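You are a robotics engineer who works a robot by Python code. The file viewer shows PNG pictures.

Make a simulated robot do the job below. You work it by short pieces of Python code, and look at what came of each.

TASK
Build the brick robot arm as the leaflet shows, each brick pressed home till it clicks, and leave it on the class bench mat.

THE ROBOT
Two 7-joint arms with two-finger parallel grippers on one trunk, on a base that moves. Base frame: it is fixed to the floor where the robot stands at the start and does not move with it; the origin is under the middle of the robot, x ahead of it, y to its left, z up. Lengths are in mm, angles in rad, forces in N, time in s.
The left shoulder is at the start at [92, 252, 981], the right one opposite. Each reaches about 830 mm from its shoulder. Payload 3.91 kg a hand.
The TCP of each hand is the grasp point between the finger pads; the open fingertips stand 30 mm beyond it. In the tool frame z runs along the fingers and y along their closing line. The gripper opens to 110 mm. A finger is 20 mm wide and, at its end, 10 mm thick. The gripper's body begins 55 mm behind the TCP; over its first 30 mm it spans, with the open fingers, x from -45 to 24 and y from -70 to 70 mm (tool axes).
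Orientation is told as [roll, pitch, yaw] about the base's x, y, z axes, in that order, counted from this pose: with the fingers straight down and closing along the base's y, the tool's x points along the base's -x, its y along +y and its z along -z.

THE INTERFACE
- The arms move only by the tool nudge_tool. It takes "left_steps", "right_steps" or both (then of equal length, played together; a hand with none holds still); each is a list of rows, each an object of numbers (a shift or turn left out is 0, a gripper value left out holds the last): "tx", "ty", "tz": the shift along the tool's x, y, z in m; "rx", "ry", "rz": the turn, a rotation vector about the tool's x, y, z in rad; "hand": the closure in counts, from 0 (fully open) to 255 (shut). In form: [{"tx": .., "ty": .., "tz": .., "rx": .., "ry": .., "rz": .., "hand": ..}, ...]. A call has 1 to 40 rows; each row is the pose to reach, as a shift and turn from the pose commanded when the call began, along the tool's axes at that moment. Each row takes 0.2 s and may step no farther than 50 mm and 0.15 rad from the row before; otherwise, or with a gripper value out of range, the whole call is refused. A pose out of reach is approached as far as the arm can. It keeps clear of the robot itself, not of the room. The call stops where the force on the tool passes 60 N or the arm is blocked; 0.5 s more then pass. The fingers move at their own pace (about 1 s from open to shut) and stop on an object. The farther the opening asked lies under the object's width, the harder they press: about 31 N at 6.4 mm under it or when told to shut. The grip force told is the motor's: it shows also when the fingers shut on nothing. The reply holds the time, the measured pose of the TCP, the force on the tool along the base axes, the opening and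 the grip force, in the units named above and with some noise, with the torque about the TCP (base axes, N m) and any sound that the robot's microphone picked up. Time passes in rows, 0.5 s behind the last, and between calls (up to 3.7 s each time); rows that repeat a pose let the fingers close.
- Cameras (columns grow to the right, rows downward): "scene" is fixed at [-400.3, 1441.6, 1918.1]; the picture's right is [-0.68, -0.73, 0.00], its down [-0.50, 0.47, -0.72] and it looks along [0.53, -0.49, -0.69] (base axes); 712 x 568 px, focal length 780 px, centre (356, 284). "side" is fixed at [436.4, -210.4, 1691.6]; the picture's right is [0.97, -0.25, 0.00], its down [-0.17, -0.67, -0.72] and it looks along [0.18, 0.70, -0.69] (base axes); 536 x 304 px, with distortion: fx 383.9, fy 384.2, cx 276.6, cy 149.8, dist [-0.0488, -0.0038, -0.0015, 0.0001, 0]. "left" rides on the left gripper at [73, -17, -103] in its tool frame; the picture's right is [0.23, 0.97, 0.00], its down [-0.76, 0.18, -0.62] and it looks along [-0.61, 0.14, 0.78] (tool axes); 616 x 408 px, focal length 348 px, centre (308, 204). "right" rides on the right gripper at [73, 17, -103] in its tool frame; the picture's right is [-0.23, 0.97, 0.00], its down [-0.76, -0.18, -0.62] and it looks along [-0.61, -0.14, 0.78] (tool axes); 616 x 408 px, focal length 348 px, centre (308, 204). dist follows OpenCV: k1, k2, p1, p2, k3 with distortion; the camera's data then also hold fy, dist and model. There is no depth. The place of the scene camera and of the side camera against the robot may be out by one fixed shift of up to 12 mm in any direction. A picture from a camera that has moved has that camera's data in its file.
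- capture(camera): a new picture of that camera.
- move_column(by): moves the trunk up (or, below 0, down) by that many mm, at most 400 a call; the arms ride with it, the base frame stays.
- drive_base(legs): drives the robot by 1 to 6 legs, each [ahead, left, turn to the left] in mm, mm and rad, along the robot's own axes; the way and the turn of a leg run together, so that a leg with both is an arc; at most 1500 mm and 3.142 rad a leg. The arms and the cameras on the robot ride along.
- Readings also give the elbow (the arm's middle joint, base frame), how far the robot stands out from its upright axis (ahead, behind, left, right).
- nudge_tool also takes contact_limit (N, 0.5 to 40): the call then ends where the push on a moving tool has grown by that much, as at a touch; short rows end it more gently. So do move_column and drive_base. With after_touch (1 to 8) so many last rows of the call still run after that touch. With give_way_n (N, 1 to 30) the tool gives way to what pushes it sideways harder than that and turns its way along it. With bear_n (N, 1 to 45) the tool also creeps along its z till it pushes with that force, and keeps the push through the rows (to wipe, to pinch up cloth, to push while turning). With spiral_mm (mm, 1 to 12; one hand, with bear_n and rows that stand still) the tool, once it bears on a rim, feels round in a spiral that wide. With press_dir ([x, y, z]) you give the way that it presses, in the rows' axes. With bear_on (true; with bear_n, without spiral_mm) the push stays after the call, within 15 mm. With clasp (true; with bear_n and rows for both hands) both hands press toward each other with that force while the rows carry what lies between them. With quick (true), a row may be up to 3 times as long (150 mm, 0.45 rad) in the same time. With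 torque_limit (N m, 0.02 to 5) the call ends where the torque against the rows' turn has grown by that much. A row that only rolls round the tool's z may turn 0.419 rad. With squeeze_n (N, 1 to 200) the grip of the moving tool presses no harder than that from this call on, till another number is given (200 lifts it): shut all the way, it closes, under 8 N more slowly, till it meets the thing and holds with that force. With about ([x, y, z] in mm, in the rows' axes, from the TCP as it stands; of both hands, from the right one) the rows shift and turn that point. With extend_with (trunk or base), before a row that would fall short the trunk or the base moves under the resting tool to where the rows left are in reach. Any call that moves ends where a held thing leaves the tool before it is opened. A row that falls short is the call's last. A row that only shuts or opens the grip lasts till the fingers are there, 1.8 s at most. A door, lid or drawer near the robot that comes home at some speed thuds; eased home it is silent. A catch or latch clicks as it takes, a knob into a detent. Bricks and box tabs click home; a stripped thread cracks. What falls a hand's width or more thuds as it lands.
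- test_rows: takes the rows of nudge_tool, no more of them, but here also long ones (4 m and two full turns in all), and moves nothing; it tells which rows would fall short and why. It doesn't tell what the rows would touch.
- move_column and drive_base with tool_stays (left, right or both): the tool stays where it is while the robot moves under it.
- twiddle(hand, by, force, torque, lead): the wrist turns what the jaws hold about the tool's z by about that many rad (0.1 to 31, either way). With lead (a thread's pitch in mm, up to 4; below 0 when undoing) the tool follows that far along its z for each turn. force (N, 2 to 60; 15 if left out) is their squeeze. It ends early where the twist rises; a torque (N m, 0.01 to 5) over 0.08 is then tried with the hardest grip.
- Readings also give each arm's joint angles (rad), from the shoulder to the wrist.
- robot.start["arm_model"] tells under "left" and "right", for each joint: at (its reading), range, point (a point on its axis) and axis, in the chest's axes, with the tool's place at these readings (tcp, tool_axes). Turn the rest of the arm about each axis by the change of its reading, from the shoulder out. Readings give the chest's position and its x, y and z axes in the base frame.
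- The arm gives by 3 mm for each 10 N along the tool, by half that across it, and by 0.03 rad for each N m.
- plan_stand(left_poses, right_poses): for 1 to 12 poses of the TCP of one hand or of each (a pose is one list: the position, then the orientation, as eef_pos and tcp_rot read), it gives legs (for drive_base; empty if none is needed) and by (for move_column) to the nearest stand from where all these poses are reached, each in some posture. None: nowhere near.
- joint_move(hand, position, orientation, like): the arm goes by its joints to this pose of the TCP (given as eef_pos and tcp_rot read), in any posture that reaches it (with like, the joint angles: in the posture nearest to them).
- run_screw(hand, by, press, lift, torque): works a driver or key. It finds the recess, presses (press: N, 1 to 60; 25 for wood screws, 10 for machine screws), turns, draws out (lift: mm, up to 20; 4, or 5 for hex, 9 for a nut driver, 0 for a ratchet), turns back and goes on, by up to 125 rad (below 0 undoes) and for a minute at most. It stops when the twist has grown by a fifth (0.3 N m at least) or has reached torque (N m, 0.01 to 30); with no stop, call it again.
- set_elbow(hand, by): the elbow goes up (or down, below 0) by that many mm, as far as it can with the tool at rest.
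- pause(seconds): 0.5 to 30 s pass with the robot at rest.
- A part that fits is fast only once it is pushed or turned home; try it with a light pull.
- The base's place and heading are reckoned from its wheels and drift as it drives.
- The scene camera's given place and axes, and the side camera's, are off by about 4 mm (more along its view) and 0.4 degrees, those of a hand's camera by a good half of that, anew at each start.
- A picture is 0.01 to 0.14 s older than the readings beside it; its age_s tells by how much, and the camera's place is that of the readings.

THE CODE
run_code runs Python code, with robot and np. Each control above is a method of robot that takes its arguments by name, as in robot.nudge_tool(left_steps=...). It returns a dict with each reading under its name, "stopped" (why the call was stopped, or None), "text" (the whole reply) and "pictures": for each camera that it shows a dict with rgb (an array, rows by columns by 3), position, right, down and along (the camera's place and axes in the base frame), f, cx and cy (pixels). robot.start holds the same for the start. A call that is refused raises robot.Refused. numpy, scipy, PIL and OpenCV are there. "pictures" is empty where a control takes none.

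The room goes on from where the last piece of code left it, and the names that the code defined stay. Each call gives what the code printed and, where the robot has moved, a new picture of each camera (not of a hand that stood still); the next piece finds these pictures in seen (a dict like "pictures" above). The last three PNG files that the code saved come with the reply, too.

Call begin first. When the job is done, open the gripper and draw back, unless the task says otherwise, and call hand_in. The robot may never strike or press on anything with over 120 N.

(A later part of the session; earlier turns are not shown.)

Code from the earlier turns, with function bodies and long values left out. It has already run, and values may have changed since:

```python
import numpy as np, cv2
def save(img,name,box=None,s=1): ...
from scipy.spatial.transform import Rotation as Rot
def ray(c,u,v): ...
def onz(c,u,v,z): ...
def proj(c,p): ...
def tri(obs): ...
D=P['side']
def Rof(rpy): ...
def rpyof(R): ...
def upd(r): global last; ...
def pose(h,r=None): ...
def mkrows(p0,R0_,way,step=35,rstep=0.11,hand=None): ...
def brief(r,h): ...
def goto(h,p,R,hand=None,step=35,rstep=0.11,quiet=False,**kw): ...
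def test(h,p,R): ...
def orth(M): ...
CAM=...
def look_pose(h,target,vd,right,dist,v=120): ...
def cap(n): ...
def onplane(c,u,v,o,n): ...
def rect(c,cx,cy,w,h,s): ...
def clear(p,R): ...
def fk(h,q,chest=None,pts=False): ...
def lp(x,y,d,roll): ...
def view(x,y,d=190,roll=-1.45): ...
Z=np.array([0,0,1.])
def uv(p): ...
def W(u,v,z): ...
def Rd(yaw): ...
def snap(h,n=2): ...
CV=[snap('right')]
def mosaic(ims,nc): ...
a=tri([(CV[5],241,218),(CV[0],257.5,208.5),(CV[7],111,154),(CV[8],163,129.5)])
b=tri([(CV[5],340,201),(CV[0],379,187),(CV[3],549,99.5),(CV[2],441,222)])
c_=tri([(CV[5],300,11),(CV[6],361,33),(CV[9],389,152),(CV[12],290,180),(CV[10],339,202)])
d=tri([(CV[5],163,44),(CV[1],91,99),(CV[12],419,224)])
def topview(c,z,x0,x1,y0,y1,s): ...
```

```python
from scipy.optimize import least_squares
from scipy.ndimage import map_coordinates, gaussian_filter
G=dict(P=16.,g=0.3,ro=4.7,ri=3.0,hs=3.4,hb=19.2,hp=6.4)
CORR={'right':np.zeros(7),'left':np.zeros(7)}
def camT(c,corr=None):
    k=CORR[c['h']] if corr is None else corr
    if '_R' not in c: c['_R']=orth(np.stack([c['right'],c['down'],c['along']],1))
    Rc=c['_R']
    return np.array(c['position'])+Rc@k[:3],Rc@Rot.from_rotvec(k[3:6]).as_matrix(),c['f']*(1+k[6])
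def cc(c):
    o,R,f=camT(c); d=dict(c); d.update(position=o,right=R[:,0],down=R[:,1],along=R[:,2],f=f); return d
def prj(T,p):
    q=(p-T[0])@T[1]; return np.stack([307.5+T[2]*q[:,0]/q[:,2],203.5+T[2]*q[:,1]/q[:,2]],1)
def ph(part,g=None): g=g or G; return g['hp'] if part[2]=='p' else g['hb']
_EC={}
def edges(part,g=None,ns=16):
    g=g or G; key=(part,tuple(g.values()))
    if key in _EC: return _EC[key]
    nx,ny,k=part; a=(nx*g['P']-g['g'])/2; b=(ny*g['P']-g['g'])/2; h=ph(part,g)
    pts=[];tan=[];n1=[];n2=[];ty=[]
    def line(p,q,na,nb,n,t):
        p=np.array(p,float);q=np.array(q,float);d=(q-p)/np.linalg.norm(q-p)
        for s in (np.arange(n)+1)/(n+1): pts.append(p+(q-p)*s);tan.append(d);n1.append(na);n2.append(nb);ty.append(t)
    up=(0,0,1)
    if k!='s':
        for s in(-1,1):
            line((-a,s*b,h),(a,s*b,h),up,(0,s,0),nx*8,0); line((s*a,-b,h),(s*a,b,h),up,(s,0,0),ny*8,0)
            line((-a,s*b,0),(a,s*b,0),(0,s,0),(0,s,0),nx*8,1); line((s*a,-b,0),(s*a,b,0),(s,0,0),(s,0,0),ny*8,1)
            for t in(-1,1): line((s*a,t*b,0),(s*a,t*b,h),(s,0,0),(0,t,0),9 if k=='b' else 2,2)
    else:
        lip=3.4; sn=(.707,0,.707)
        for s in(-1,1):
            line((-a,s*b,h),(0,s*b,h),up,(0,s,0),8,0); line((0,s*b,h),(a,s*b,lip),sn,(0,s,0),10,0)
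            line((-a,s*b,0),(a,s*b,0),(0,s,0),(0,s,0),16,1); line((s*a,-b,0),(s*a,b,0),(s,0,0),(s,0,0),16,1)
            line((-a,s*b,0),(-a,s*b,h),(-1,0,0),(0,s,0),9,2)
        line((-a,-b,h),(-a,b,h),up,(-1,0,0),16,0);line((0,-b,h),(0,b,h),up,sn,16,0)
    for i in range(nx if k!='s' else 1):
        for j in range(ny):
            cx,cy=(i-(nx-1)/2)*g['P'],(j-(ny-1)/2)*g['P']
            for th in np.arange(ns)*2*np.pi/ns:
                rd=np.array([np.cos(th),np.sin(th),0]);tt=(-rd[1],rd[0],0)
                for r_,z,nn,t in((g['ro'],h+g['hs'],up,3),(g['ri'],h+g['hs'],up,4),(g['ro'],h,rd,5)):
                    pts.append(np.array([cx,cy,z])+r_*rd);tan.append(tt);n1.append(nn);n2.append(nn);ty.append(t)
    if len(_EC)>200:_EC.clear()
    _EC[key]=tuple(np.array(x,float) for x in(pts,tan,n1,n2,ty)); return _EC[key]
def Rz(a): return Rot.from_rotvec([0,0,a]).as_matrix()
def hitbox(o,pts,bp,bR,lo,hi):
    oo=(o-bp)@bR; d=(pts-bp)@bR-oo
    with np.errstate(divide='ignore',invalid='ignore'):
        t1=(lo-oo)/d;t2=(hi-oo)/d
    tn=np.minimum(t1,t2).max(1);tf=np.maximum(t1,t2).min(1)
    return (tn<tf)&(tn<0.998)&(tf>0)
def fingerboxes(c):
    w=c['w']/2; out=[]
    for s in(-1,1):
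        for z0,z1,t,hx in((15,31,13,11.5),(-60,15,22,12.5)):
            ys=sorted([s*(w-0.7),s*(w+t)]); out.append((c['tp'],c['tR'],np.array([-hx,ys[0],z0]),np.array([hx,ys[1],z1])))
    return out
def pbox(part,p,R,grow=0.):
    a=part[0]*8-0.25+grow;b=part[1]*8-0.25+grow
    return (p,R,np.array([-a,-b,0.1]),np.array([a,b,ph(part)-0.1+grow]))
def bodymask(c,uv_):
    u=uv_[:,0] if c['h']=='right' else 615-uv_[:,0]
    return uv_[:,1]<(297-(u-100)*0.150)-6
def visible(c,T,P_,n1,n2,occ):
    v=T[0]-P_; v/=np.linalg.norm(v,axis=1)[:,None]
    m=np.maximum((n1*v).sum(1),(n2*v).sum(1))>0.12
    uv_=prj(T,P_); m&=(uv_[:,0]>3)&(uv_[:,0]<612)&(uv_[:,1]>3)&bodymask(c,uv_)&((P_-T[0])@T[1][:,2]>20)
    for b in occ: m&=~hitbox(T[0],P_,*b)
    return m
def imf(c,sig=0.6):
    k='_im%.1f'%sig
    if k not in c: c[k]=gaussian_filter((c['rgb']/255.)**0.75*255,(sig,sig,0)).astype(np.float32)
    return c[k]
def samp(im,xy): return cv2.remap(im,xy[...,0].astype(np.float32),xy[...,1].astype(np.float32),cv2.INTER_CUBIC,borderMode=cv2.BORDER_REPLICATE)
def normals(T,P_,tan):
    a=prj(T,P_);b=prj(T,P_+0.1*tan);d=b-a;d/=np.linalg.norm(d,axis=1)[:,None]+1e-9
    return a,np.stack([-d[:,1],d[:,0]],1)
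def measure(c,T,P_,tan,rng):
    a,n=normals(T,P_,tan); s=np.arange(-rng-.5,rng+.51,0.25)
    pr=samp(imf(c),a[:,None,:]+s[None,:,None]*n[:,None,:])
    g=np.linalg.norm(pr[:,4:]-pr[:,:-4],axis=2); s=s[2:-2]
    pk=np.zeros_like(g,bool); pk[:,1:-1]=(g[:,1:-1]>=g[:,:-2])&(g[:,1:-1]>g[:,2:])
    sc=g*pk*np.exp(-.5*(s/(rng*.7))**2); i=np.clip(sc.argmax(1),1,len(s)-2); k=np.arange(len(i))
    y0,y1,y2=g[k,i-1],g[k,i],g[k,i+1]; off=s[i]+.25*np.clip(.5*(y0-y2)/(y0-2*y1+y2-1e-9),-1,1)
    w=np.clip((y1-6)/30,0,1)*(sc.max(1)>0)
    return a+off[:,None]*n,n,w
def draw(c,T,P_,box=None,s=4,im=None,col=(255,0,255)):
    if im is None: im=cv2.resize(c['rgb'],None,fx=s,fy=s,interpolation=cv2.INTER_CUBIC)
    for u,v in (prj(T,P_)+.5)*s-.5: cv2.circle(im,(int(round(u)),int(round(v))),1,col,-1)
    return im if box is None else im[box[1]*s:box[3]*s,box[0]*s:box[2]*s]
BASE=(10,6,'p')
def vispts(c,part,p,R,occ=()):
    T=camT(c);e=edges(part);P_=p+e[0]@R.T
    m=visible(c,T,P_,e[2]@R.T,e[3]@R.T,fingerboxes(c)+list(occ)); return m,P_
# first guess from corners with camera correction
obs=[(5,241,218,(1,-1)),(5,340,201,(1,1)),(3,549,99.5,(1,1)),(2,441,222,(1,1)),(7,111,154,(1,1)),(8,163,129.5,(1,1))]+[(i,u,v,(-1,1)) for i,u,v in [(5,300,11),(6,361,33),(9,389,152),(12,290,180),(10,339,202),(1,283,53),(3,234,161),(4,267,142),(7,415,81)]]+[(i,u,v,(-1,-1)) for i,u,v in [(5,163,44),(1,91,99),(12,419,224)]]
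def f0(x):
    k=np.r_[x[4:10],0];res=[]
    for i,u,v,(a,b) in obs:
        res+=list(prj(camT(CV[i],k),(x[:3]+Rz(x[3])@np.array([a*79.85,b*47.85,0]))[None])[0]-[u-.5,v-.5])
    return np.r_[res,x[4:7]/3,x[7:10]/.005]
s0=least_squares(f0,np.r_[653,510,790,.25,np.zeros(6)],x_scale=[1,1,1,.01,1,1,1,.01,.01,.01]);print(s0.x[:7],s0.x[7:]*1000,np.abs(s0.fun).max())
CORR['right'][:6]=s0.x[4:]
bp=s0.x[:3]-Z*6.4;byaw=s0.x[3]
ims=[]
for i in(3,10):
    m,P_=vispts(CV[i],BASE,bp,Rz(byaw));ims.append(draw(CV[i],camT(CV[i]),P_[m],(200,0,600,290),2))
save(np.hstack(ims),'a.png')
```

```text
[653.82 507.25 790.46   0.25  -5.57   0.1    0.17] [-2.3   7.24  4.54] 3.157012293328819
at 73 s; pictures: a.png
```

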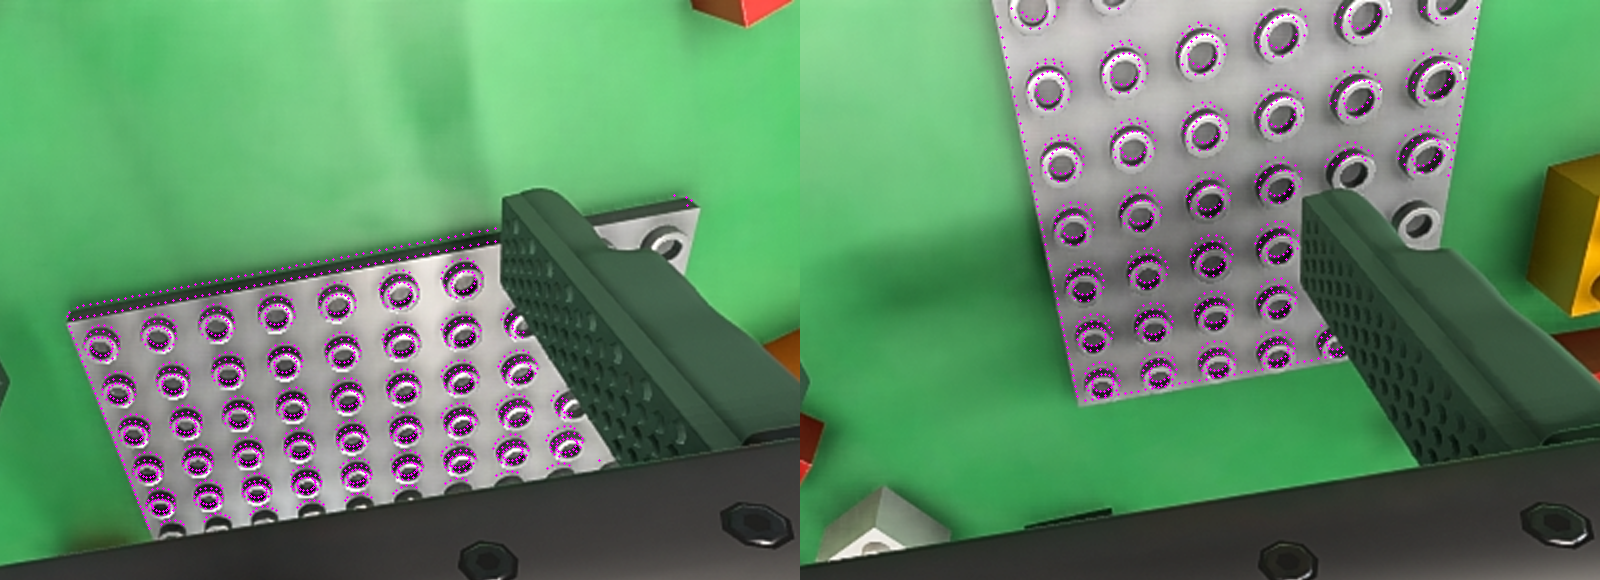

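```python
def score(c,T,P_,tan,sig=1.0):
    a,n=normals(T,P_,tan); im=imf(c,sig)
    g=np.linalg.norm(samp(im,(a+.6*n)[None])[0]-samp(im,(a-.6*n)[None])[0],axis=1)
    return np.sqrt(g+4).mean()
def model_pts(parts):
    # parts: list of (part, p, R) in a group frame
    E=[[],[],[],[],[]]
    for part,p,R in parts:
        e=edges(part)
        for k,val in enumerate((p+e[0]@R.T,e[1]@R.T,e[2]@R.T,e[3]@R.T,e[4])): E[k].append(val)
    return [np.concatenate(x) for x in E]
def coarse(c,E,m,p,R,rng=4,st=1.0,yaws=(0,),sig=1.0):
    T=camT(c);best=(-1,)
    idx=np.where(m)[0]; idx=idx[::max(1,len(idx)//700)] if len(idx)>1400 else idx
    for dy_ in yaws:
        R2=R@Rz(dy_);P_=E[0][idx]@R2.T;tn=E[1][idx]@R2.T
        for dx in np.arange(-rng,rng+.01,st):
            for dy in np.arange(-rng,rng+.01,st):
                q=p+R@np.array([dx,dy,0]); s=score(c,T,q+P_,tn,sig)
                if s>best[0]:best=(s,q,R2)
    return best[1],best[2]
def refine(cs,E,p,R,occf=lambda c,p,R:[],sig=(50,50,50,1,1,1),rngs=(2.5,1.75,1.25,1.25),p0=None,R0_=None,ret=False):
    p0=p.copy() if p0 is None else p0;R0_=R.copy() if R0_ is None else R0_;sig=np.array(sig,float)
    x=np.r_[R0_.T@(p-p0),Rot.from_matrix(R0_.T@R).as_rotvec()]
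    def PR(x): return p0+R0_@x[:3],R0_@Rot.from_rotvec(x[3:]).as_matrix()
    for rng in rngs:
        p,R=PR(x);M=[]
        for c in cs:
            T=camT(c);P_=p+E[0]@R.T
            m=visible(c,T,P_,E[2]@R.T,E[3]@R.T,fingerboxes(c)+occf(c,p,R))
            if m.sum()<5: continue
            q,n,w=measure(c,T,P_[m],E[1][m]@R.T,rng);M.append((T,m,q,n,w))
        for it in range(4):
            def res(x):
                p,R=PR(x);return np.concatenate([((prj(T,p+E[0][m]@R.T)-q)*n).sum(1) for T,m,q,n,w in M])
            r0=res(x);J=np.stack([(res(x+np.eye(6)[k]*e)-r0)/e for k,e in enumerate([.01]*3+[1e-4]*3)],1)
            w=np.concatenate([a[4] for a in M])/(1+(r0/(.35*rng))**2)
            H=J.T@(J*w[:,None])/4+np.diag(1/sig**2);x=x-np.linalg.solve(H,J.T@(w*r0)/4+x/sig**2)
    p,R=PR(x);w0=np.concatenate([a[4] for a in M])
    info=dict(n=len(r0),inl=round(float((w0*(np.abs(r0)<.6)).sum()/max(w0.sum(),1e-6)),2),sw=round(float(w0.sum())),sd=np.sqrt(np.diag(np.linalg.inv(H))),x=x)
    return (p,R,info,M) if ret else (p,R,info)
def yawof(R): return np.arctan2(R[1,0],R[0,0])
E=model_pts([(BASE,np.zeros(3),np.eye(3))])
FV=[]
for c in CV[1:]:
    m,_=vispts(c,BASE,bp,Rz(byaw))
    p,R=coarse(c,E,m,bp,Rz(byaw),4,0.8)
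    p,R,info,M=refine([c],E,p,R,ret=True,rngs=(2.5,2,1.5,1.25,1.25));FV.append((c,p,R,M[0]))
    print(p,Rot.from_matrix(R).as_euler('xyz')*1000,info['n'],info['inl'],'yaw',round(rpyof(c['tR'])[2],2),c['tp'])
```

```text
[653.68 507.29 785.59] [  9.91  -0.91 248.27] 1835 0.93 yaw 0.25 [596.9 548.6 849.9]
[653.22 506.82 786.09] [  5.25  -5.8  246.59] 2007 0.94 yaw -0.5 [591.1 564.9 870.7]
[653.87 507.29 786.28] [ -2.28  -9.57 249.21] 1736 0.93 yaw -1.3 [609.5 559.7 849.4]
[653.66 507.22 786.7 ] [ -2.31  -8.   247.31] 2396 0.96 yaw -1.3 [598.2 588.8 920.6]
[653.59 507.01 787.06] [  9.38   0.4  247.26] 2610 0.96 yaw 0.26 [598.6 542.9 939. ]
[653.73 507.1  786.14] [  7.67   1.54 245.57] 1953 0.94 yaw 1.0 [605.9 542.1 870.2]
[653.51 507.37 786.59] [ -8.64   8.21 247.52] 1400 0.88 yaw 1.8 [610.5 552.2 850.4]
[653.39 506.71 784.59] [ -0.25  30.69 253.58] 1564 0.69 yaw 1.8 [615.8 536.2 909.9]
[653.58 507.19 786.9 ] [-10.33   2.25 248.58] 1139 0.89 yaw 2.6 [619.2 543.8 871.5]
[652.95 507.57 786.43] [ -7.38  -0.25 247.42] 1241 0.93 yaw -2.88 [618.  549.4 848.9]
[654.28 507.77 786.75] [ -6.92  -2.29 248.77] 1240 0.93 yaw -2.88 [615.  550.9 919.3]
[654.1  507.72 786.93] [ -7.09  -7.25 248.56] 1858 0.92 yaw -2.28 [616.1 550.6 870.8]
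at 73 s; pictures: none, as the robot has not moved
```

```python
def bundle(h,views,bp,bR,iters=4,geo=True):
    nv=len(views); gk=['P','g','ro','ri','hs','hp']
    x=np.r_[CORR[h],[G[k] for k in gk],np.zeros(6),np.zeros(6*nv)]
    xp=np.r_[np.zeros(7),[G[k] for k in gk],np.zeros(6),np.zeros(6*nv)]
    sg=np.r_[[5]*3,[.02]*3,.005,np.array([.2,.5,.5,.5,1,1])*(1 if geo else 1e-4),[20]*3,[.02]*2,.1,np.tile([.3]*3+[.002]*3,nv)]
    eps=np.r_[[.01]*3,[1e-4]*4,[.01]*6,[.01]*3,[1e-4]*3,np.tile([.01]*3+[1e-4]*3,nv)]
    def getv(x,i):
        g=dict(G);g.update(zip(gk,x[7:13])); e=edges(BASE,g)
        d=x[19+6*i:25+6*i]; R=Rot.from_rotvec(d[3:]).as_matrix()@Rot.from_rotvec(x[16:19]).as_matrix()@bR
        return camT(views[i],x[:7]),bp+x[13:16]+d[:3]+(e[0]-Z*(g['hp']-6.4))@R.T,e,R
    for it in range(iters):
        M=[];rng=[2.5,2,1.5,1.25,1.25,1.25][it]
        for i,c in enumerate(views):
            T,P_,e,R=getv(x,i);m=visible(c,T,P_,e[2]@R.T,e[3]@R.T,fingerboxes(c));M.append((m,)+measure(c,T,P_[m],e[1][m]@R.T,rng))
        for k in range(3):
            H=np.diag(1/sg**2);b=(x-xp)/sg**2;st=[]
            for i in range(nv):
                m,q,n,w=M[i]
                def res(x): T,P_,_,_=getv(x,i);return ((prj(T,P_[m])-q)*n).sum(1)
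                r0=res(x);ids=list(range(19))+list(range(19+6*i,25+6*i));J=[]
                for j in ids:
                    y=x.copy();y[j]+=eps[j];J.append((res(y)-r0)/eps[j])
                J=np.stack(J,1);ww=w/(1+(r0/(.35*rng))**2)/4
                H[np.ix_(ids,ids)]+=J.T@(J*ww[:,None]);b[ids]+=J.T@(ww*r0);st.append(np.median(np.abs(r0[w>.5])))
            x=x-np.linalg.solve(H,b)
    sd=np.sqrt(np.diag(np.linalg.inv(H)))
    print('cam t',x[:3],sd[:3],'w',x[3:6]*1000,sd[3:6]*1000,'f',x[6]*1000);print(dict(zip(gk,x[7:13].round(2))),sd[7:13]);print('plate',bp+x[13:16],x[16:19]*1000,sd[13:16]);print(np.array(st));print(x[19:].reshape(-1,6)*[1,1,1,1000,1000,1000])
    return x
bp=np.array([653.6,507.2,786.3]);byaw=.248
xb=bundle('right',CV[1:],bp,Rz(byaw),6)
```

```text
cam t [-4.99  0.36 -1.35] [0.71 2.97 3.69] w [-3.58  7.65 -5.84] [0.97 4.99 6.35] f 1.4074060823375598
{'P': np.float64(16.1), 'g': np.float64(0.47), 'ro': np.float64(4.62), 'ri': np.float64(2.94), 'hs': np.float64(4.06), 'hp': np.float64(6.08)} [0.06 0.07 0.02 0.02 0.06 0.22]
plate [654.32 507.35 786.04] [ 0.12 -0.87  7.56] [0.4  0.43 4.75]
[0.14 0.15 0.13 0.15 0.12 0.14 0.15 0.13 0.15 0.13 0.13 0.13]
[[ 0.09  0.35 -0.31  0.59 -0.04  0.29]
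 [-0.14 -0.31 -0.16  0.45 -0.44 -0.55]
 [ 0.42  0.05 -0.15 -0.48 -0.18  0.39]
 [ 0.09 -0.16 -0.02 -0.53 -0.31 -0.21]
 [ 0.24 -0.44  0.3   0.17 -0.08 -0.09]
 [-0.06  0.04  0.15  1.18 -0.48 -1.69]
 [-0.37  0.23  0.21 -0.14  0.12  0.55]
 [-0.04 -0.75 -0.1   0.04  0.38  0.2 ]
 [-0.33 -0.07  0.25  0.01  0.62  0.67]
 [-0.68  0.14  0.05 -0.21  0.28  0.04]
 [ 0.43  0.67 -0.24 -0.08  0.2   0.23]
 [ 0.35  0.26  0.02 -1.   -0.08  0.19]]
at 73 s; pictures: none, as the robot has not moved
```

```python
def path(h,way,**kw):
    step=kw.pop('step',35);rstep=kw.pop('rstep',.11);quiet=kw.pop('quiet',True);hand=kw.pop('hand',None)
    p0,Ra=pose(h);rows=mkrows(p0,Ra,way,step,rstep,hand)
    assert len(rows)<=40,len(rows)
    t=robot.test_rows(**{h+'_steps':rows})['text']
    if 'every row' not in t: raise RuntimeError(t)
    r=upd(robot.nudge_tool(**{h+'_steps':rows},**kw))
    odd=[l for l in r['text'].split('\n') if not l.startswith(('left_','right_','clock','trunk travel','robot x','stands out','chest ','stops so far')) and 'joints allow' not in l]
    if not quiet or odd or r['stopped']: brief(r,h)
    return r
def mv(h,p,R,**kw): return path(h,[(p,R)],**kw)
mv('right',[640,480,930],Rd(0.6))
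tgt=np.array([654,507,792.])
for rpy,d,off in[((0,0,.25),210,(0,60)),((0,0,.25),210,(0,-60)),((0,.35,.25),215,(0,0)),((0,-.2,.25),215,(0,0)),((.3,0,1.8),215,(0,0)),((0,.35,1.8),215,(0,0))]:
    R=Rof(rpy); o=R@CAM['right'][0]; dd=R@CAM['right'][1]@np.array([0,-.25,1]);dd/=np.linalg.norm(dd)
    p=tgt-dd*d-o+np.r_[off,0]
    low=min((p+R@np.array([a,b,30]))[2] for a in(-10,10) for b in(-68,68))
    if low<825: p[2]+=825-low
    try: mv('right',p,R)
    except RuntimeError as e: print(e);continue
    CV.append(snap('right'))
CORR['right']=xb[:7].copy();G.update(ro=4.6,ri=2.92,hs=4.05,g=0.45)
bp=bp+xb[13:16];byaw+=xb[18]
E=model_pts([(BASE,np.zeros(3),np.eye(3))])
for c in CV[13:]:
    p,R,info=refine([c],E,bp,Rz(byaw),rngs=(3,2.5,2,1.5,1.25));print(p,Rot.from_matrix(R).as_euler('xyz')*1000,info['n'],info['inl'])
```

```text
[653.74 506.94 787.63] [  1.34  -1.46 257.07] 1952 0.95
[653.21 506.66 786.69] [  2.18  -2.34 255.83] 1938 0.96
[654.78 508.06 786.29] [  7.71  -0.59 254.51] 2069 0.9
[653.46 508.04 787.71] [  0.01  -2.54 257.66] 2282 0.98
[654.23 506.98 787.08] [  5.73   3.37 254.37] 2539 0.94
[652.67 507.56 787.6 ] [  0.74   9.9  255.11] 2284 0.9
at 89 s; pictures: scene, right, side
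```

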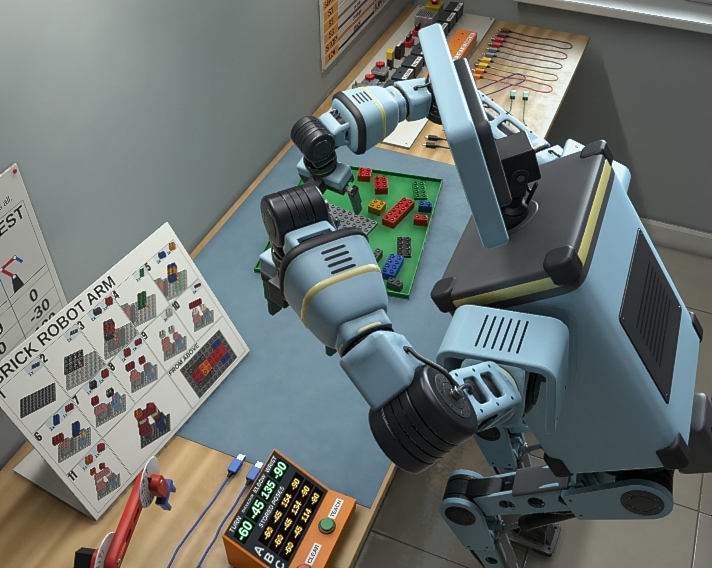

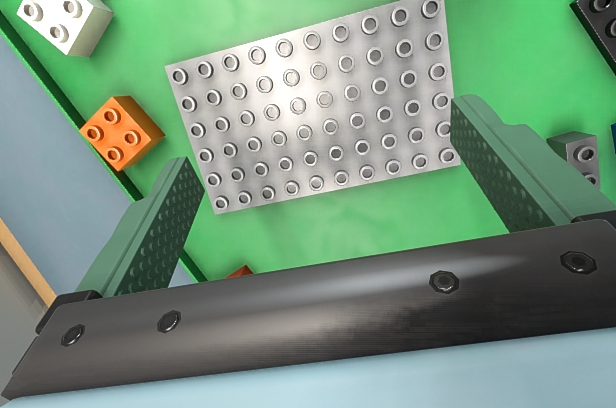

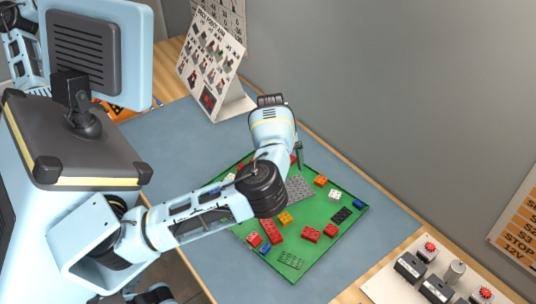

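```python
xb=bundle('right',CV[1:],bp,Rz(byaw),5)
xb=bundle('right',CV[1:],bp,Rz(byaw),5,geo=False)
CORR['right']=xb[:7].copy();bp=bp+xb[13:16];byaw+=xb[18];print(bp,byaw)
def hcount(w): return int(np.clip(round(255*(1-w/110.)),0,255))
def grip(h,w,**kw):
    r=upd(robot.nudge_tool(**{h+'_steps':[dict(hand=hcount(w))]},**kw)); return r
mv('right',[605,595,860],Rd(0.25))
r=grip('right',0);brief(r,'right')
c=snap('right');CC0=c
mv('right',[605,595,826],Rd(0.25),step=15)
r=mv('right',[605,595,808],Rd(0.25),step=1,contact_limit=2.5,quiet=False)
r=upd(robot.pause(seconds=1));brief(r,'right')
```

```text
cam t [-4.38 -0.69  0.35] [0.24 0.39 0.59] w [-2.91  2.8  -0.53] [0.84 1.37 1.67] f 1.3249924426956383
{'P': np.float64(16.06), 'g': np.float64(0.49), 'ro': np.float64(4.58), 'ri': np.float64(2.94), 'hs': np.float64(4.07), 'hp': np.float64(6.06)} [0.03 0.06 0.02 0.01 0.05 0.21]
plate [653.85 507.16 784.49] [ 0.38 -0.1  -7.07] [0.12 0.12 0.54]
[0.14 0.15 0.13 0.15 0.13 0.14 0.14 0.14 0.14 0.13 0.13 0.13 0.13 0.13 0.2  0.16 0.13 0.23]
[[ 0.02  0.23 -0.37  0.39 -0.05  0.32]
 [-0.32 -0.39 -0.22  0.38 -0.52 -0.53]
 [ 0.35  0.11 -0.25 -0.35 -0.3   0.24]
 [-0.21 -0.1  -0.06 -0.64 -0.47 -0.33]
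 [ 0.19 -0.64  0.4   0.04 -0.31 -0.09]
 [-0.02 -0.1   0.18  0.91 -0.71 -1.67]
 [-0.32  0.17  0.21 -0.19 -0.32  0.64]
 [ 0.18 -0.86 -0.    0.18  0.01  0.28]
 [-0.16 -0.06  0.21  0.03  0.43  0.7 ]
 [-0.57  0.19 -0.05 -0.24 -0.1  -0.15]
 [ 0.55  0.72 -0.25 -0.18  0.16  0.12]
 [ 0.43  0.37 -0.04 -0.99 -0.46 -0.02]
 [-0.06 -0.53  0.35 -0.04 -0.32  0.93]
 [ 0.09 -0.45 -0.32  0.3   0.07  0.21]
 [ 0.37  0.53 -0.58  0.35  0.65 -0.52]
 [ 0.53  0.89  0.6   0.06 -0.7   1.34]
 [-0.23 -0.02  0.02  0.38  1.5  -1.15]
 [-0.81 -0.07  0.17 -0.39  1.43 -0.34]]
cam t [-4.32 -0.82  0.86] [0.24 0.39 0.52] w [-2.96  2.82 -0.66] [0.83 1.38 1.67] f 1.6456155691045462
{'P': np.float64(16.0), 'g': np.float64(0.45), 'ro': np.float64(4.6), 'ri': np.float64(2.92), 'hs': np.float64(4.05), 'hp': np.float64(6.4)} [0. 0. 0. 0. 0. 0.]
plate [653.74 507.27 784.62] [ 0.37 -0.24 -6.93] [0.1  0.11 0.54]
[0.14 0.16 0.14 0.15 0.13 0.14 0.14 0.14 0.15 0.13 0.12 0.13 0.13 0.14 0.22 0.16 0.12 0.25]
[[-0.04  0.32 -0.47  0.37 -0.1   0.35]
 [-0.35 -0.32 -0.29  0.34 -0.61 -0.51]
 [ 0.35  0.15 -0.36 -0.28 -0.29  0.25]
 [-0.23 -0.03 -0.03 -0.71 -0.52 -0.31]
 [ 0.18 -0.59  0.5   0.02 -0.58 -0.03]
 [-0.09 -0.04  0.16  0.92 -0.67 -1.66]
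 [-0.39  0.22  0.16 -0.33 -0.13  0.65]
 [ 0.13 -0.82  0.06  0.17 -0.03  0.19]
 [-0.21 -0.06  0.22 -0.    0.43  0.72]
 [-0.58  0.2  -0.11 -0.13 -0.2  -0.15]
 [ 0.48  0.71 -0.19 -0.21  0.28  0.11]
 [ 0.43  0.37 -0.05 -0.92 -0.39 -0.04]
 [ 0.02 -0.4   0.37  0.   -0.29  0.97]
 [ 0.16 -0.7  -0.33  0.36  0.1   0.12]
 [ 0.48  0.48 -0.52  0.36  0.62 -0.53]
 [ 0.57  0.82  0.62  0.08 -0.67  1.35]
 [-0.14 -0.14  0.04  0.36  1.57 -1.15]
 [-0.76 -0.16  0.2  -0.39  1.48 -0.35]]
[653.74 507.27 784.62] 0.24862928201175294
right pos [605.5, 594.3, 860.5] rot [-0.002, -0.003, 0.251] F [0.1, -0.6, 0.9] M [-0.03, 0.04, -0.01] w 0.0 g 23.3 stop None
    ["right joints allow a turn about the tool's z of: [2.094, -4.189]", 'stops so far: 1']
right pos [604.2, 595.8, 814.8] rot [-0.001, 0.005, 0.25] F [0.2, 0.2, 0.1] M [0.01, -0.04, 0.01] w 0.0 g 23.2 stop stopped in row 13 (right hand): the force on the tool changed by as much as was asked; the commanded pose now lies on the row's line, as far along as the tool got
    ["right joints allow a turn about the tool's z of: [1.745, -4.189]", 'stops so far: 1', "stopped in row 13 (right hand): the force on the tool changed by as much as was asked; the commanded pose now lies on the row's line, as far along as the tool got"]
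right pos [604.2, 595.8, 814.8] rot [-0.001, 0.005, 0.25] F [0.1, 0.1, -0.3] M [0.03, 0.02, 0.0] w 0.0 g 23.9 stop None
    ['stops so far: 1']
at 99 s; pictures: scene, right, side
```

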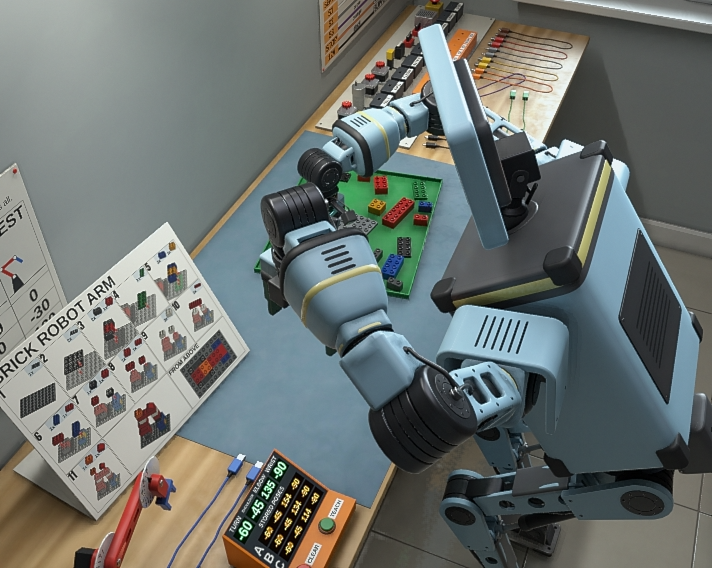

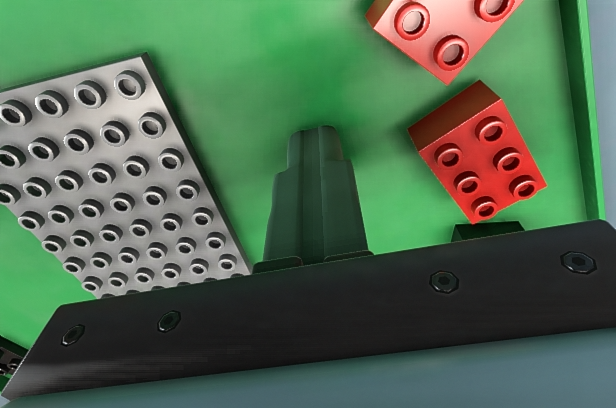

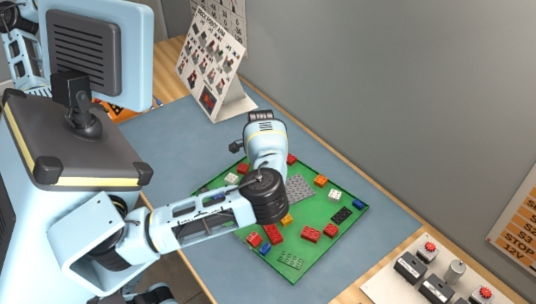

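```python
ZT=784.6
mv('right',[605,595,860],Rd(0.25)); grip('right',110)
SV=[]
for u_,v_ in[(790,330),(640,300),(640,110),(770,80),(840,150)]:
    try: r=mv('right',W(u_,v_,915),Rd(0.6)); SV.append(snap('right')); print(r['right_joint angles'],r['right_elbow'])
    except RuntimeError as e: print(u_,v_,e)
def mosaic_top(cs,z,x0,x1,y0,y1,s):
    X,Y=np.meshgrid(x0+(np.arange(int((x1-x0)*s))+.5)/s,y1-(np.arange(int((y1-y0)*s))+.5)/s)
    P_=np.stack([X,Y,0*X+z],-1).reshape(-1,3);out=np.zeros((len(P_),3),np.uint8);best=np.full(len(P_),-1.)
    for c in cs:
        T=camT(c);up=np.tile([0,0,1.],(len(P_),1));m=visible(c,T,P_,up,up,fingerboxes(c))
        v=T[0]-P_;sc=v[:,2]/np.linalg.norm(v,axis=1)*m;k=m&(sc>best)
        im=samp(c['rgb'],prj(T,P_).reshape(X.shape+(2,))).reshape(-1,3);out[k]=im[k];best[k]=sc[k]
    return out.reshape(X.shape+(3,))
im=mosaic_top(SV+CV[1:],ZT+19.2,350,900,200,780,2);save(im,'a.png')
save(mosaic([c['rgb'][:300] for c in SV],3),'b.png')
```

```text
[2.539, 0.428, -1.738, 1.522, 1.881, -1.569, 0.895] [531.8, 317.4, 1096.2]
[2.616, 0.688, -1.677, 2.154, 1.922, -1.531, 1.262] [522.7, 230.4, 1107.6]
[2.683, 1.241, -1.737, 2.19, 1.869, -1.717, 0.777] [451.9, 70.6, 1052.3]
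[2.553, 1.012, -1.733, 1.655, 1.773, -1.693, 0.468] [498.4, 132.9, 1060.9]
[2.519, 0.709, -1.742, 1.358, 1.801, -1.662, 0.459] [532.9, 231.7, 1075.2]
at 110 s; pictures: scene, right, side, a.png, b.png
```

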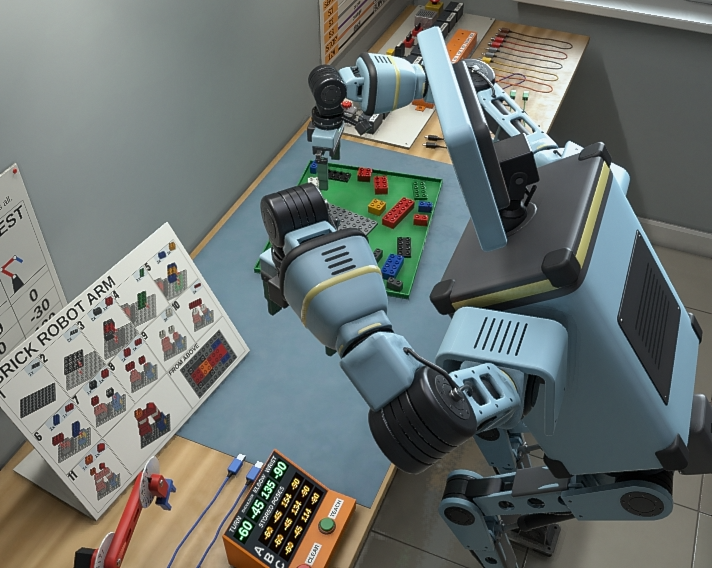

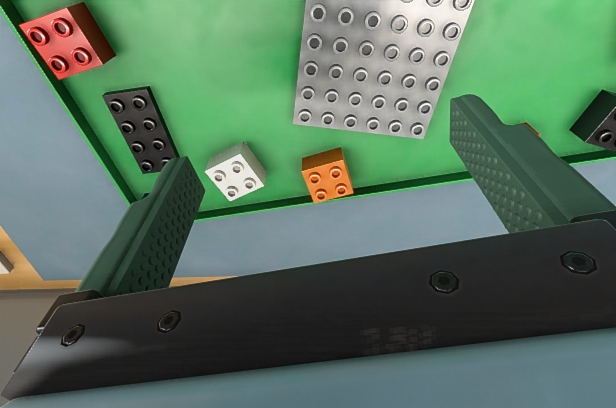

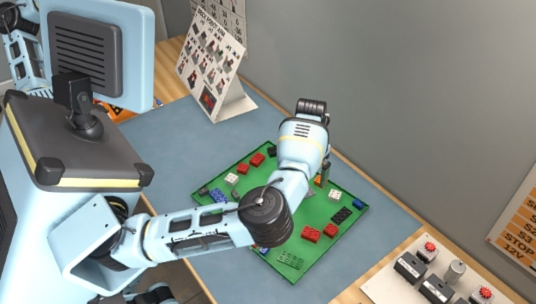

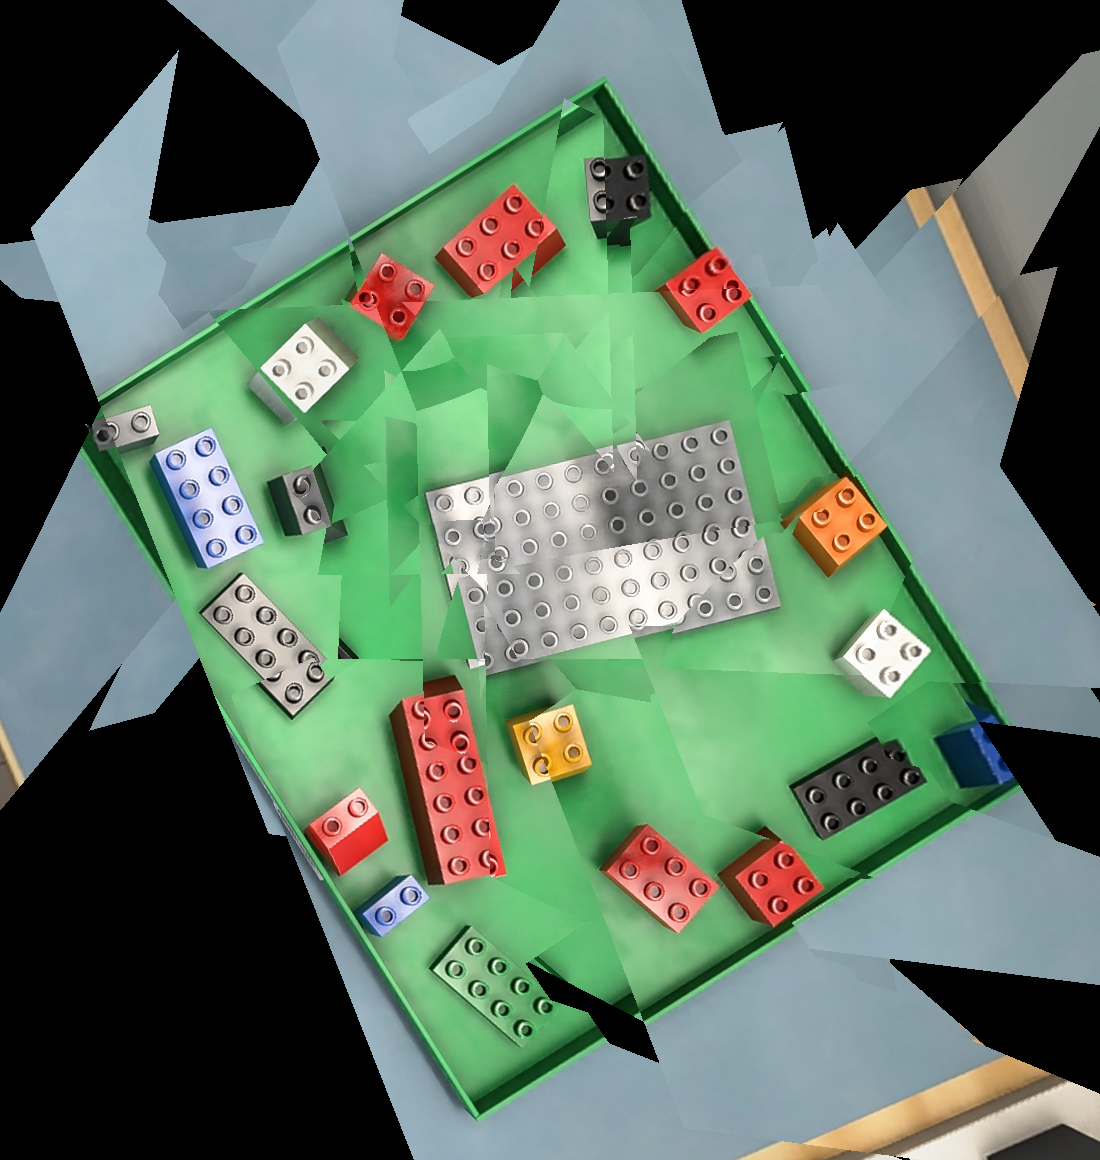

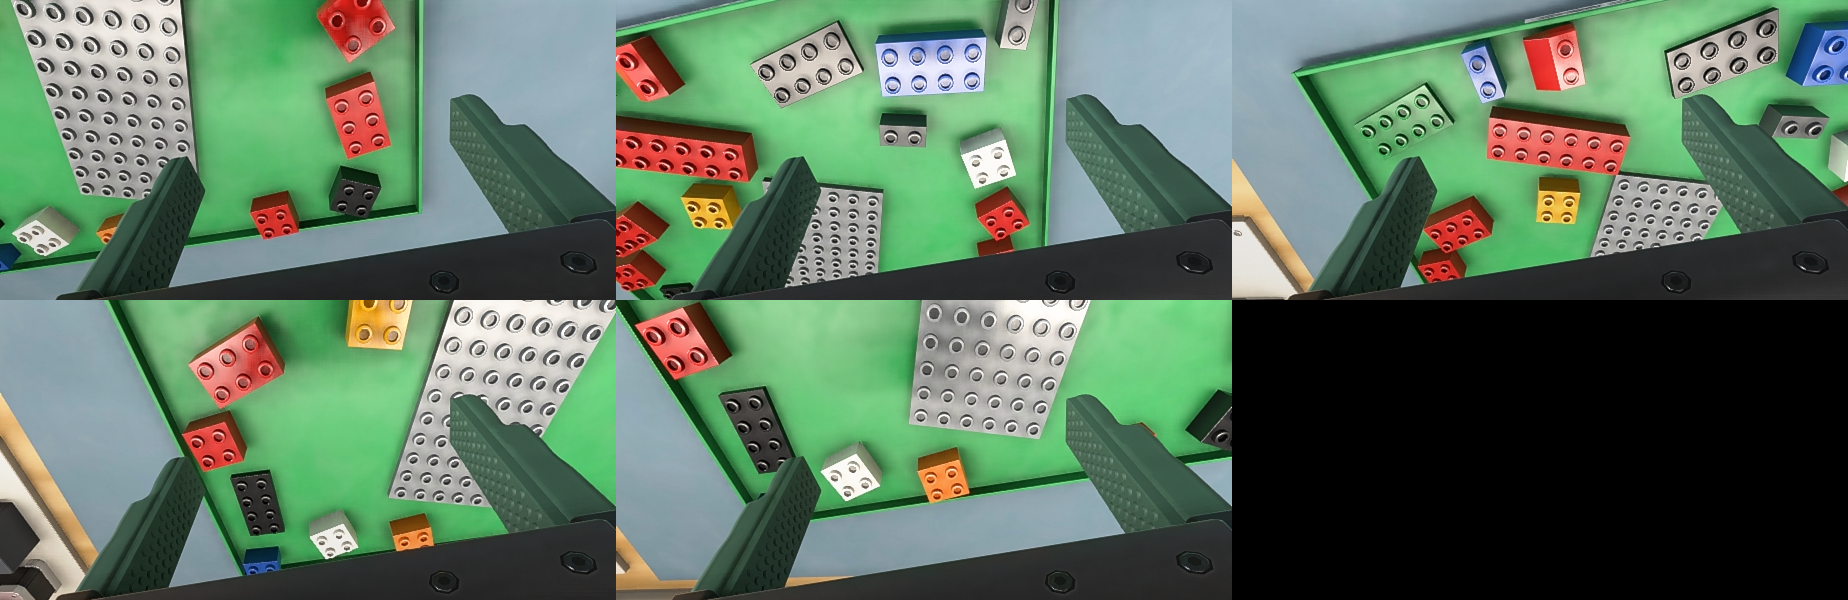

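```python
init=dict(black2=(617,186,.02,(2,2,'b')),red3b=(501,237,.74,(3,2,'b')),red2c=(392,294,-.53,(2,2,'b')),white_b=(303,368,-.72,(2,2,'b')),grey1b=(124,428,.3,(2,1,'b')),blue4=(211,497,-1.15,(4,2,'b')),grey1a=(308,499,-1.22,(2,1,'b')),blackPb=(268,643,-.9,(4,2,'p')),slope=(354,829,-.93,(2,2,'s')),blue1b=(397,905,.65,(2,1,'b')),green=(497,987,-.72,(4,2,'p')),red6=(455,788,-1.33,(6,2,'b')),yellow=(552,743,.3,(2,2,'b')),red3a=(664,878,-.7,(3,2,'b')),red2a=(781,882,.64,(2,2,'b')),blackPa=(868,789,.5,(4,2,'p')),blue1a=(1000,755,-1.0,(2,1,'b')),white_a=(887,653,.85,(2,2,'b')),orange=(844,518,.75,(2,2,'b')),red2b=(712,289,.65,(2,2,'b')))
BR={k:dict(part=v[3],p=np.array([350+v[0]/2,780-v[1]/2,ZT]),yaw=v[2]) for k,v in init.items()}
def one(part): return model_pts([(part,np.zeros(3),np.eye(3))])
def others(k): return [pbox(b['part'],b['p'],Rz(b['yaw']),1) for n,b in BR.items() if n!=k]
def locate(k,cs,rng=8,yr=.15,nbest=3):
    b=BR[k];E=one(b['part']);oc=others(k);sc=[]
    for c in cs:
        m,P_=vispts(c,b['part'],b['p'],Rz(b['yaw']),oc); d=np.linalg.norm(c['position']-b['p']); sc.append((m.sum()/d*1e2,m))
    o=np.argsort([-s[0] for s in sc])[:nbest];o=[i for i in o if sc[i][0]>.5*sc[o[0]][0]]
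    p,R=coarse(cs[o[0]],E,sc[o[0]][1],b['p'],Rz(b['yaw']),rng,1.0,np.arange(-yr,yr+.01,.05),1.2)
    p,R,info=refine([cs[i] for i in o],E,p,R,lambda c,p,R:oc,sig=(9,9,.3,.002,.002,.3))
    return p,R,info,cs[o[0]]
def crop(c,P_,s=4,half=45,show=None):
    T=camT(c);u,v=prj(T,P_).mean(0);im=draw(c,T,P_ if show is None else show,None,s)
    im=cv2.copyMakeBorder(im,half*s,half*s,half*s,half*s,cv2.BORDER_CONSTANT);u=int(np.clip(u,0,615)*s);v=int(np.clip(v,0,407)*s)
    return im[v:v+2*half*s,u:u+2*half*s]
ims=[]
for k in BR:
    p,R,info,c=locate(k,SV+CV[1:]);print(k,p,round(yawof(R),3),p-BR[k]['p'],info['n'],info['inl'])
    BR[k]['p']=np.r_[p[:2],ZT];BR[k]['yaw']=yawof(R)
    m,P_=vispts(c,BR[k]['part'],p,R);ims.append(crop(c,P_[m],3,55))
save(mosaic(ims,5),'a.png')
print('rim',tri([(SV[0],422.5,212),(CV[9],77,252)]),tri([(SV[2],62,72),(seen['right'] if False else SV[2],62,72.01)]) if False else '')
```

```text
black2 [658.69 685.44 784.4 ] 0.098 [ 0.19 -1.56 -0.2 ] 679 0.9
red3b [599.57 660.57 784.84] 0.732 [-0.93 -0.93  0.24] 1011 0.82
red2c [546.42 632.68 784.25] -0.542 [ 0.42 -0.32 -0.35] 810 0.73
white_b [502.54 596.04 784.88] -0.795 [1.04 0.04 0.28] 696 0.85
grey1b [412.45 566.02 784.43] 0.298 [ 0.45  0.02 -0.17] 256 0.83
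blue4 [454.82 531.13 784.48] -1.14 [-0.68 -0.37 -0.12] 1260 0.8
grey1a [502.89 530.38 784.71] -1.241 [-1.11 -0.12  0.11] 481 0.85
blackPb [487.42 460.86 785.19] -0.802 [3.42 2.36 0.59] 1255 0.74
slope [526.74 364.33 784.91] -0.928 [-0.26 -1.17  0.31] 472 0.76
blue1b [548.17 326.93 784.75] 0.68 [-0.33 -0.57  0.15] 322 0.82
green [606.57 283.58 784.56] -0.715 [ 8.07 -2.92 -0.04] 454 0.92
red6 [576.83 387.44 784.86] -1.344 [-0.67  1.44  0.26] 1734 0.75
yellow [626.23 407.07 784.18] 0.304 [ 0.23 -1.43 -0.42] 803 0.71
red3a [681.7  340.64 784.65] -0.712 [-0.3  -0.36  0.05] 1063 0.67
red2a [739.83 338.76 784.55] 0.653 [-0.67 -0.24 -0.05] 735 0.83
blackPa [790.39 384.43 784.61] 0.516 [ 6.39 -1.07  0.01] 1091 0.75
blue1a [849.84 405.72 784.59] -1.07 [-0.16  3.22 -0.01] 79 0.92
white_a [793.25 453.14 784.7 ] 0.863 [-0.25 -0.36  0.1 ] 839 0.77
orange [771.58 519.45 784.38] 0.689 [-0.42 -1.55 -0.22] 780 0.73
red2b [704.19 634.84 784.95] 0.647 [-1.81 -0.66  0.35] 811 0.79
rim (array([656.21, 752.45, 790.81]), [1.6, 1.6])
at 110 s; pictures: a.png
```

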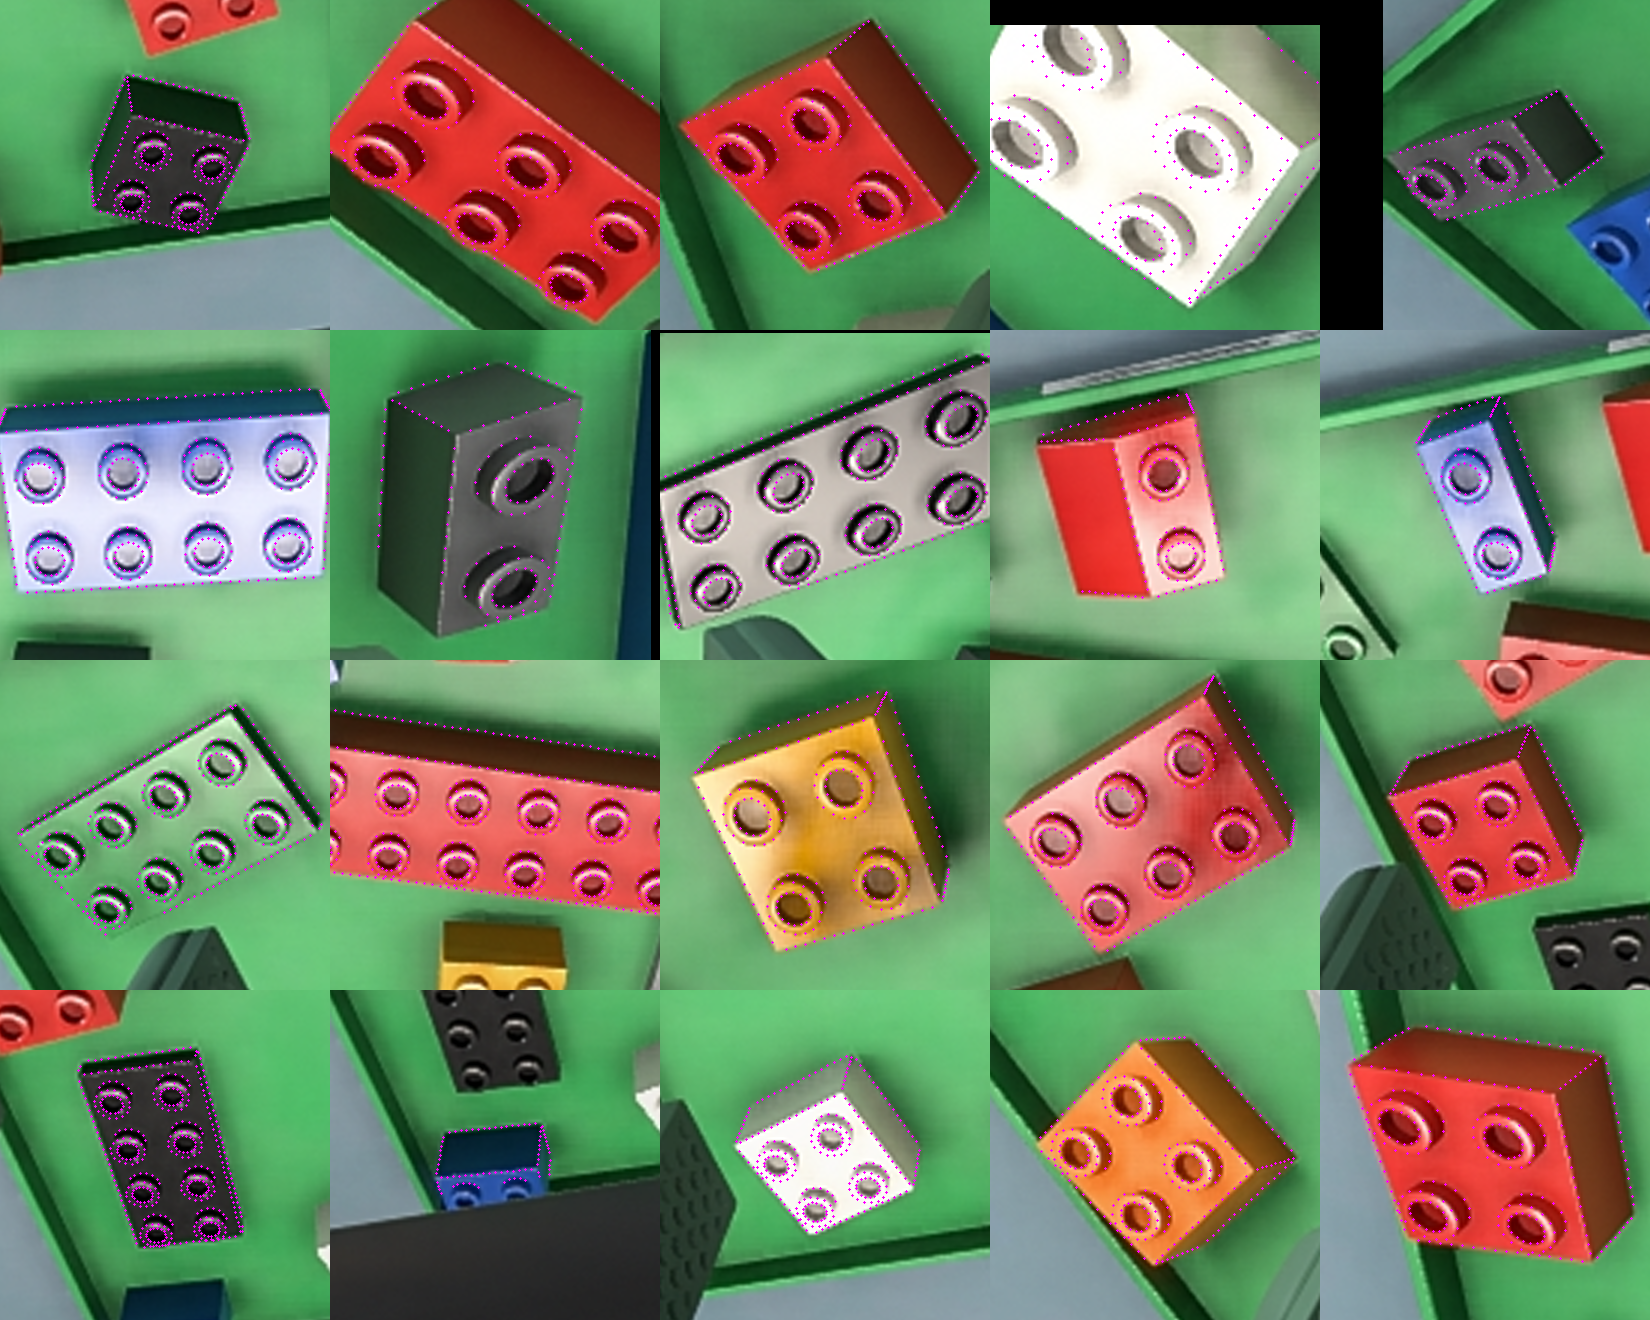

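```python
RIM=np.array([onz(cc(SV[0]),422.5,212,792),onz(cc(SV[1]),447,-100,792),onz(cc(SV[2]),62,72,792)]);print(RIM)
mv('left',W(540,860,1080),Rd(1.63))
def settle(h,p,R,n=4,tol=.2,rtol=.002,log=False):
    for i in range(n):
        p0,Ra=pose(h);e=np.linalg.norm(p-p0);er=Rot.from_matrix(Ra.T@R).magnitude()
        if log: print('  err',p0-p,Rot.from_matrix(Ra@R.T).as_rotvec()*1000)
        if e<tol and er<rtol: break
        rows=mkrows(p0,Ra,[(p,R)],20,.1); r=upd(robot.nudge_tool(**{h+'_steps':rows+rows[-1:]}))
        if r['stopped']: brief(r,h);break
    return e,er
R=Rd(byaw);p=np.r_[bp[:2],850]
mv('right',np.r_[bp[:2],900],R);mv('right',p,R)
settle('right',p,R,6,log=True)
c=snap('right');E=one(BASE)
pp,RR,info=refine([c],E,bp,Rz(byaw),sig=(9,9,1,.003,.003,.1));print(pp,yawof(RR),info)
```

```text
[[658.24 749.55 792.  ]
 [360.96 561.46 792.  ]
 [593.78 214.71 792.  ]]
  err [ 0.06  1.03 -1.4 ] [ 1.69  1.46 -0.63]
  err [0.16 0.03 0.  ] [ 1.69  1.46 -0.63]
  err [-0.84 -0.57  0.5 ] [ 1.69  1.46 -0.63]
  err [-0.04  0.23  0.1 ] [ 1.69  1.46 -0.63]
  err [-0.24  0.43  0.  ] [-2.65 -5.83 -0.64]
  err [-0.24 -0.67 -1.9 ] [0.47 2.19 8.37]
[652.8  507.14 784.57] 0.24842135941808446 {'n': 2067, 'inl': 0.97, 'sw': 1832, 'sd': array([0.08, 0.04, 0.16, 0.  , 0.  , 0.  ]), 'x': array([-0.95,  0.1 , -0.05,  0.  , -0.  , -0.  ])}
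at 117 s; pictures: scene, right, left, side
```

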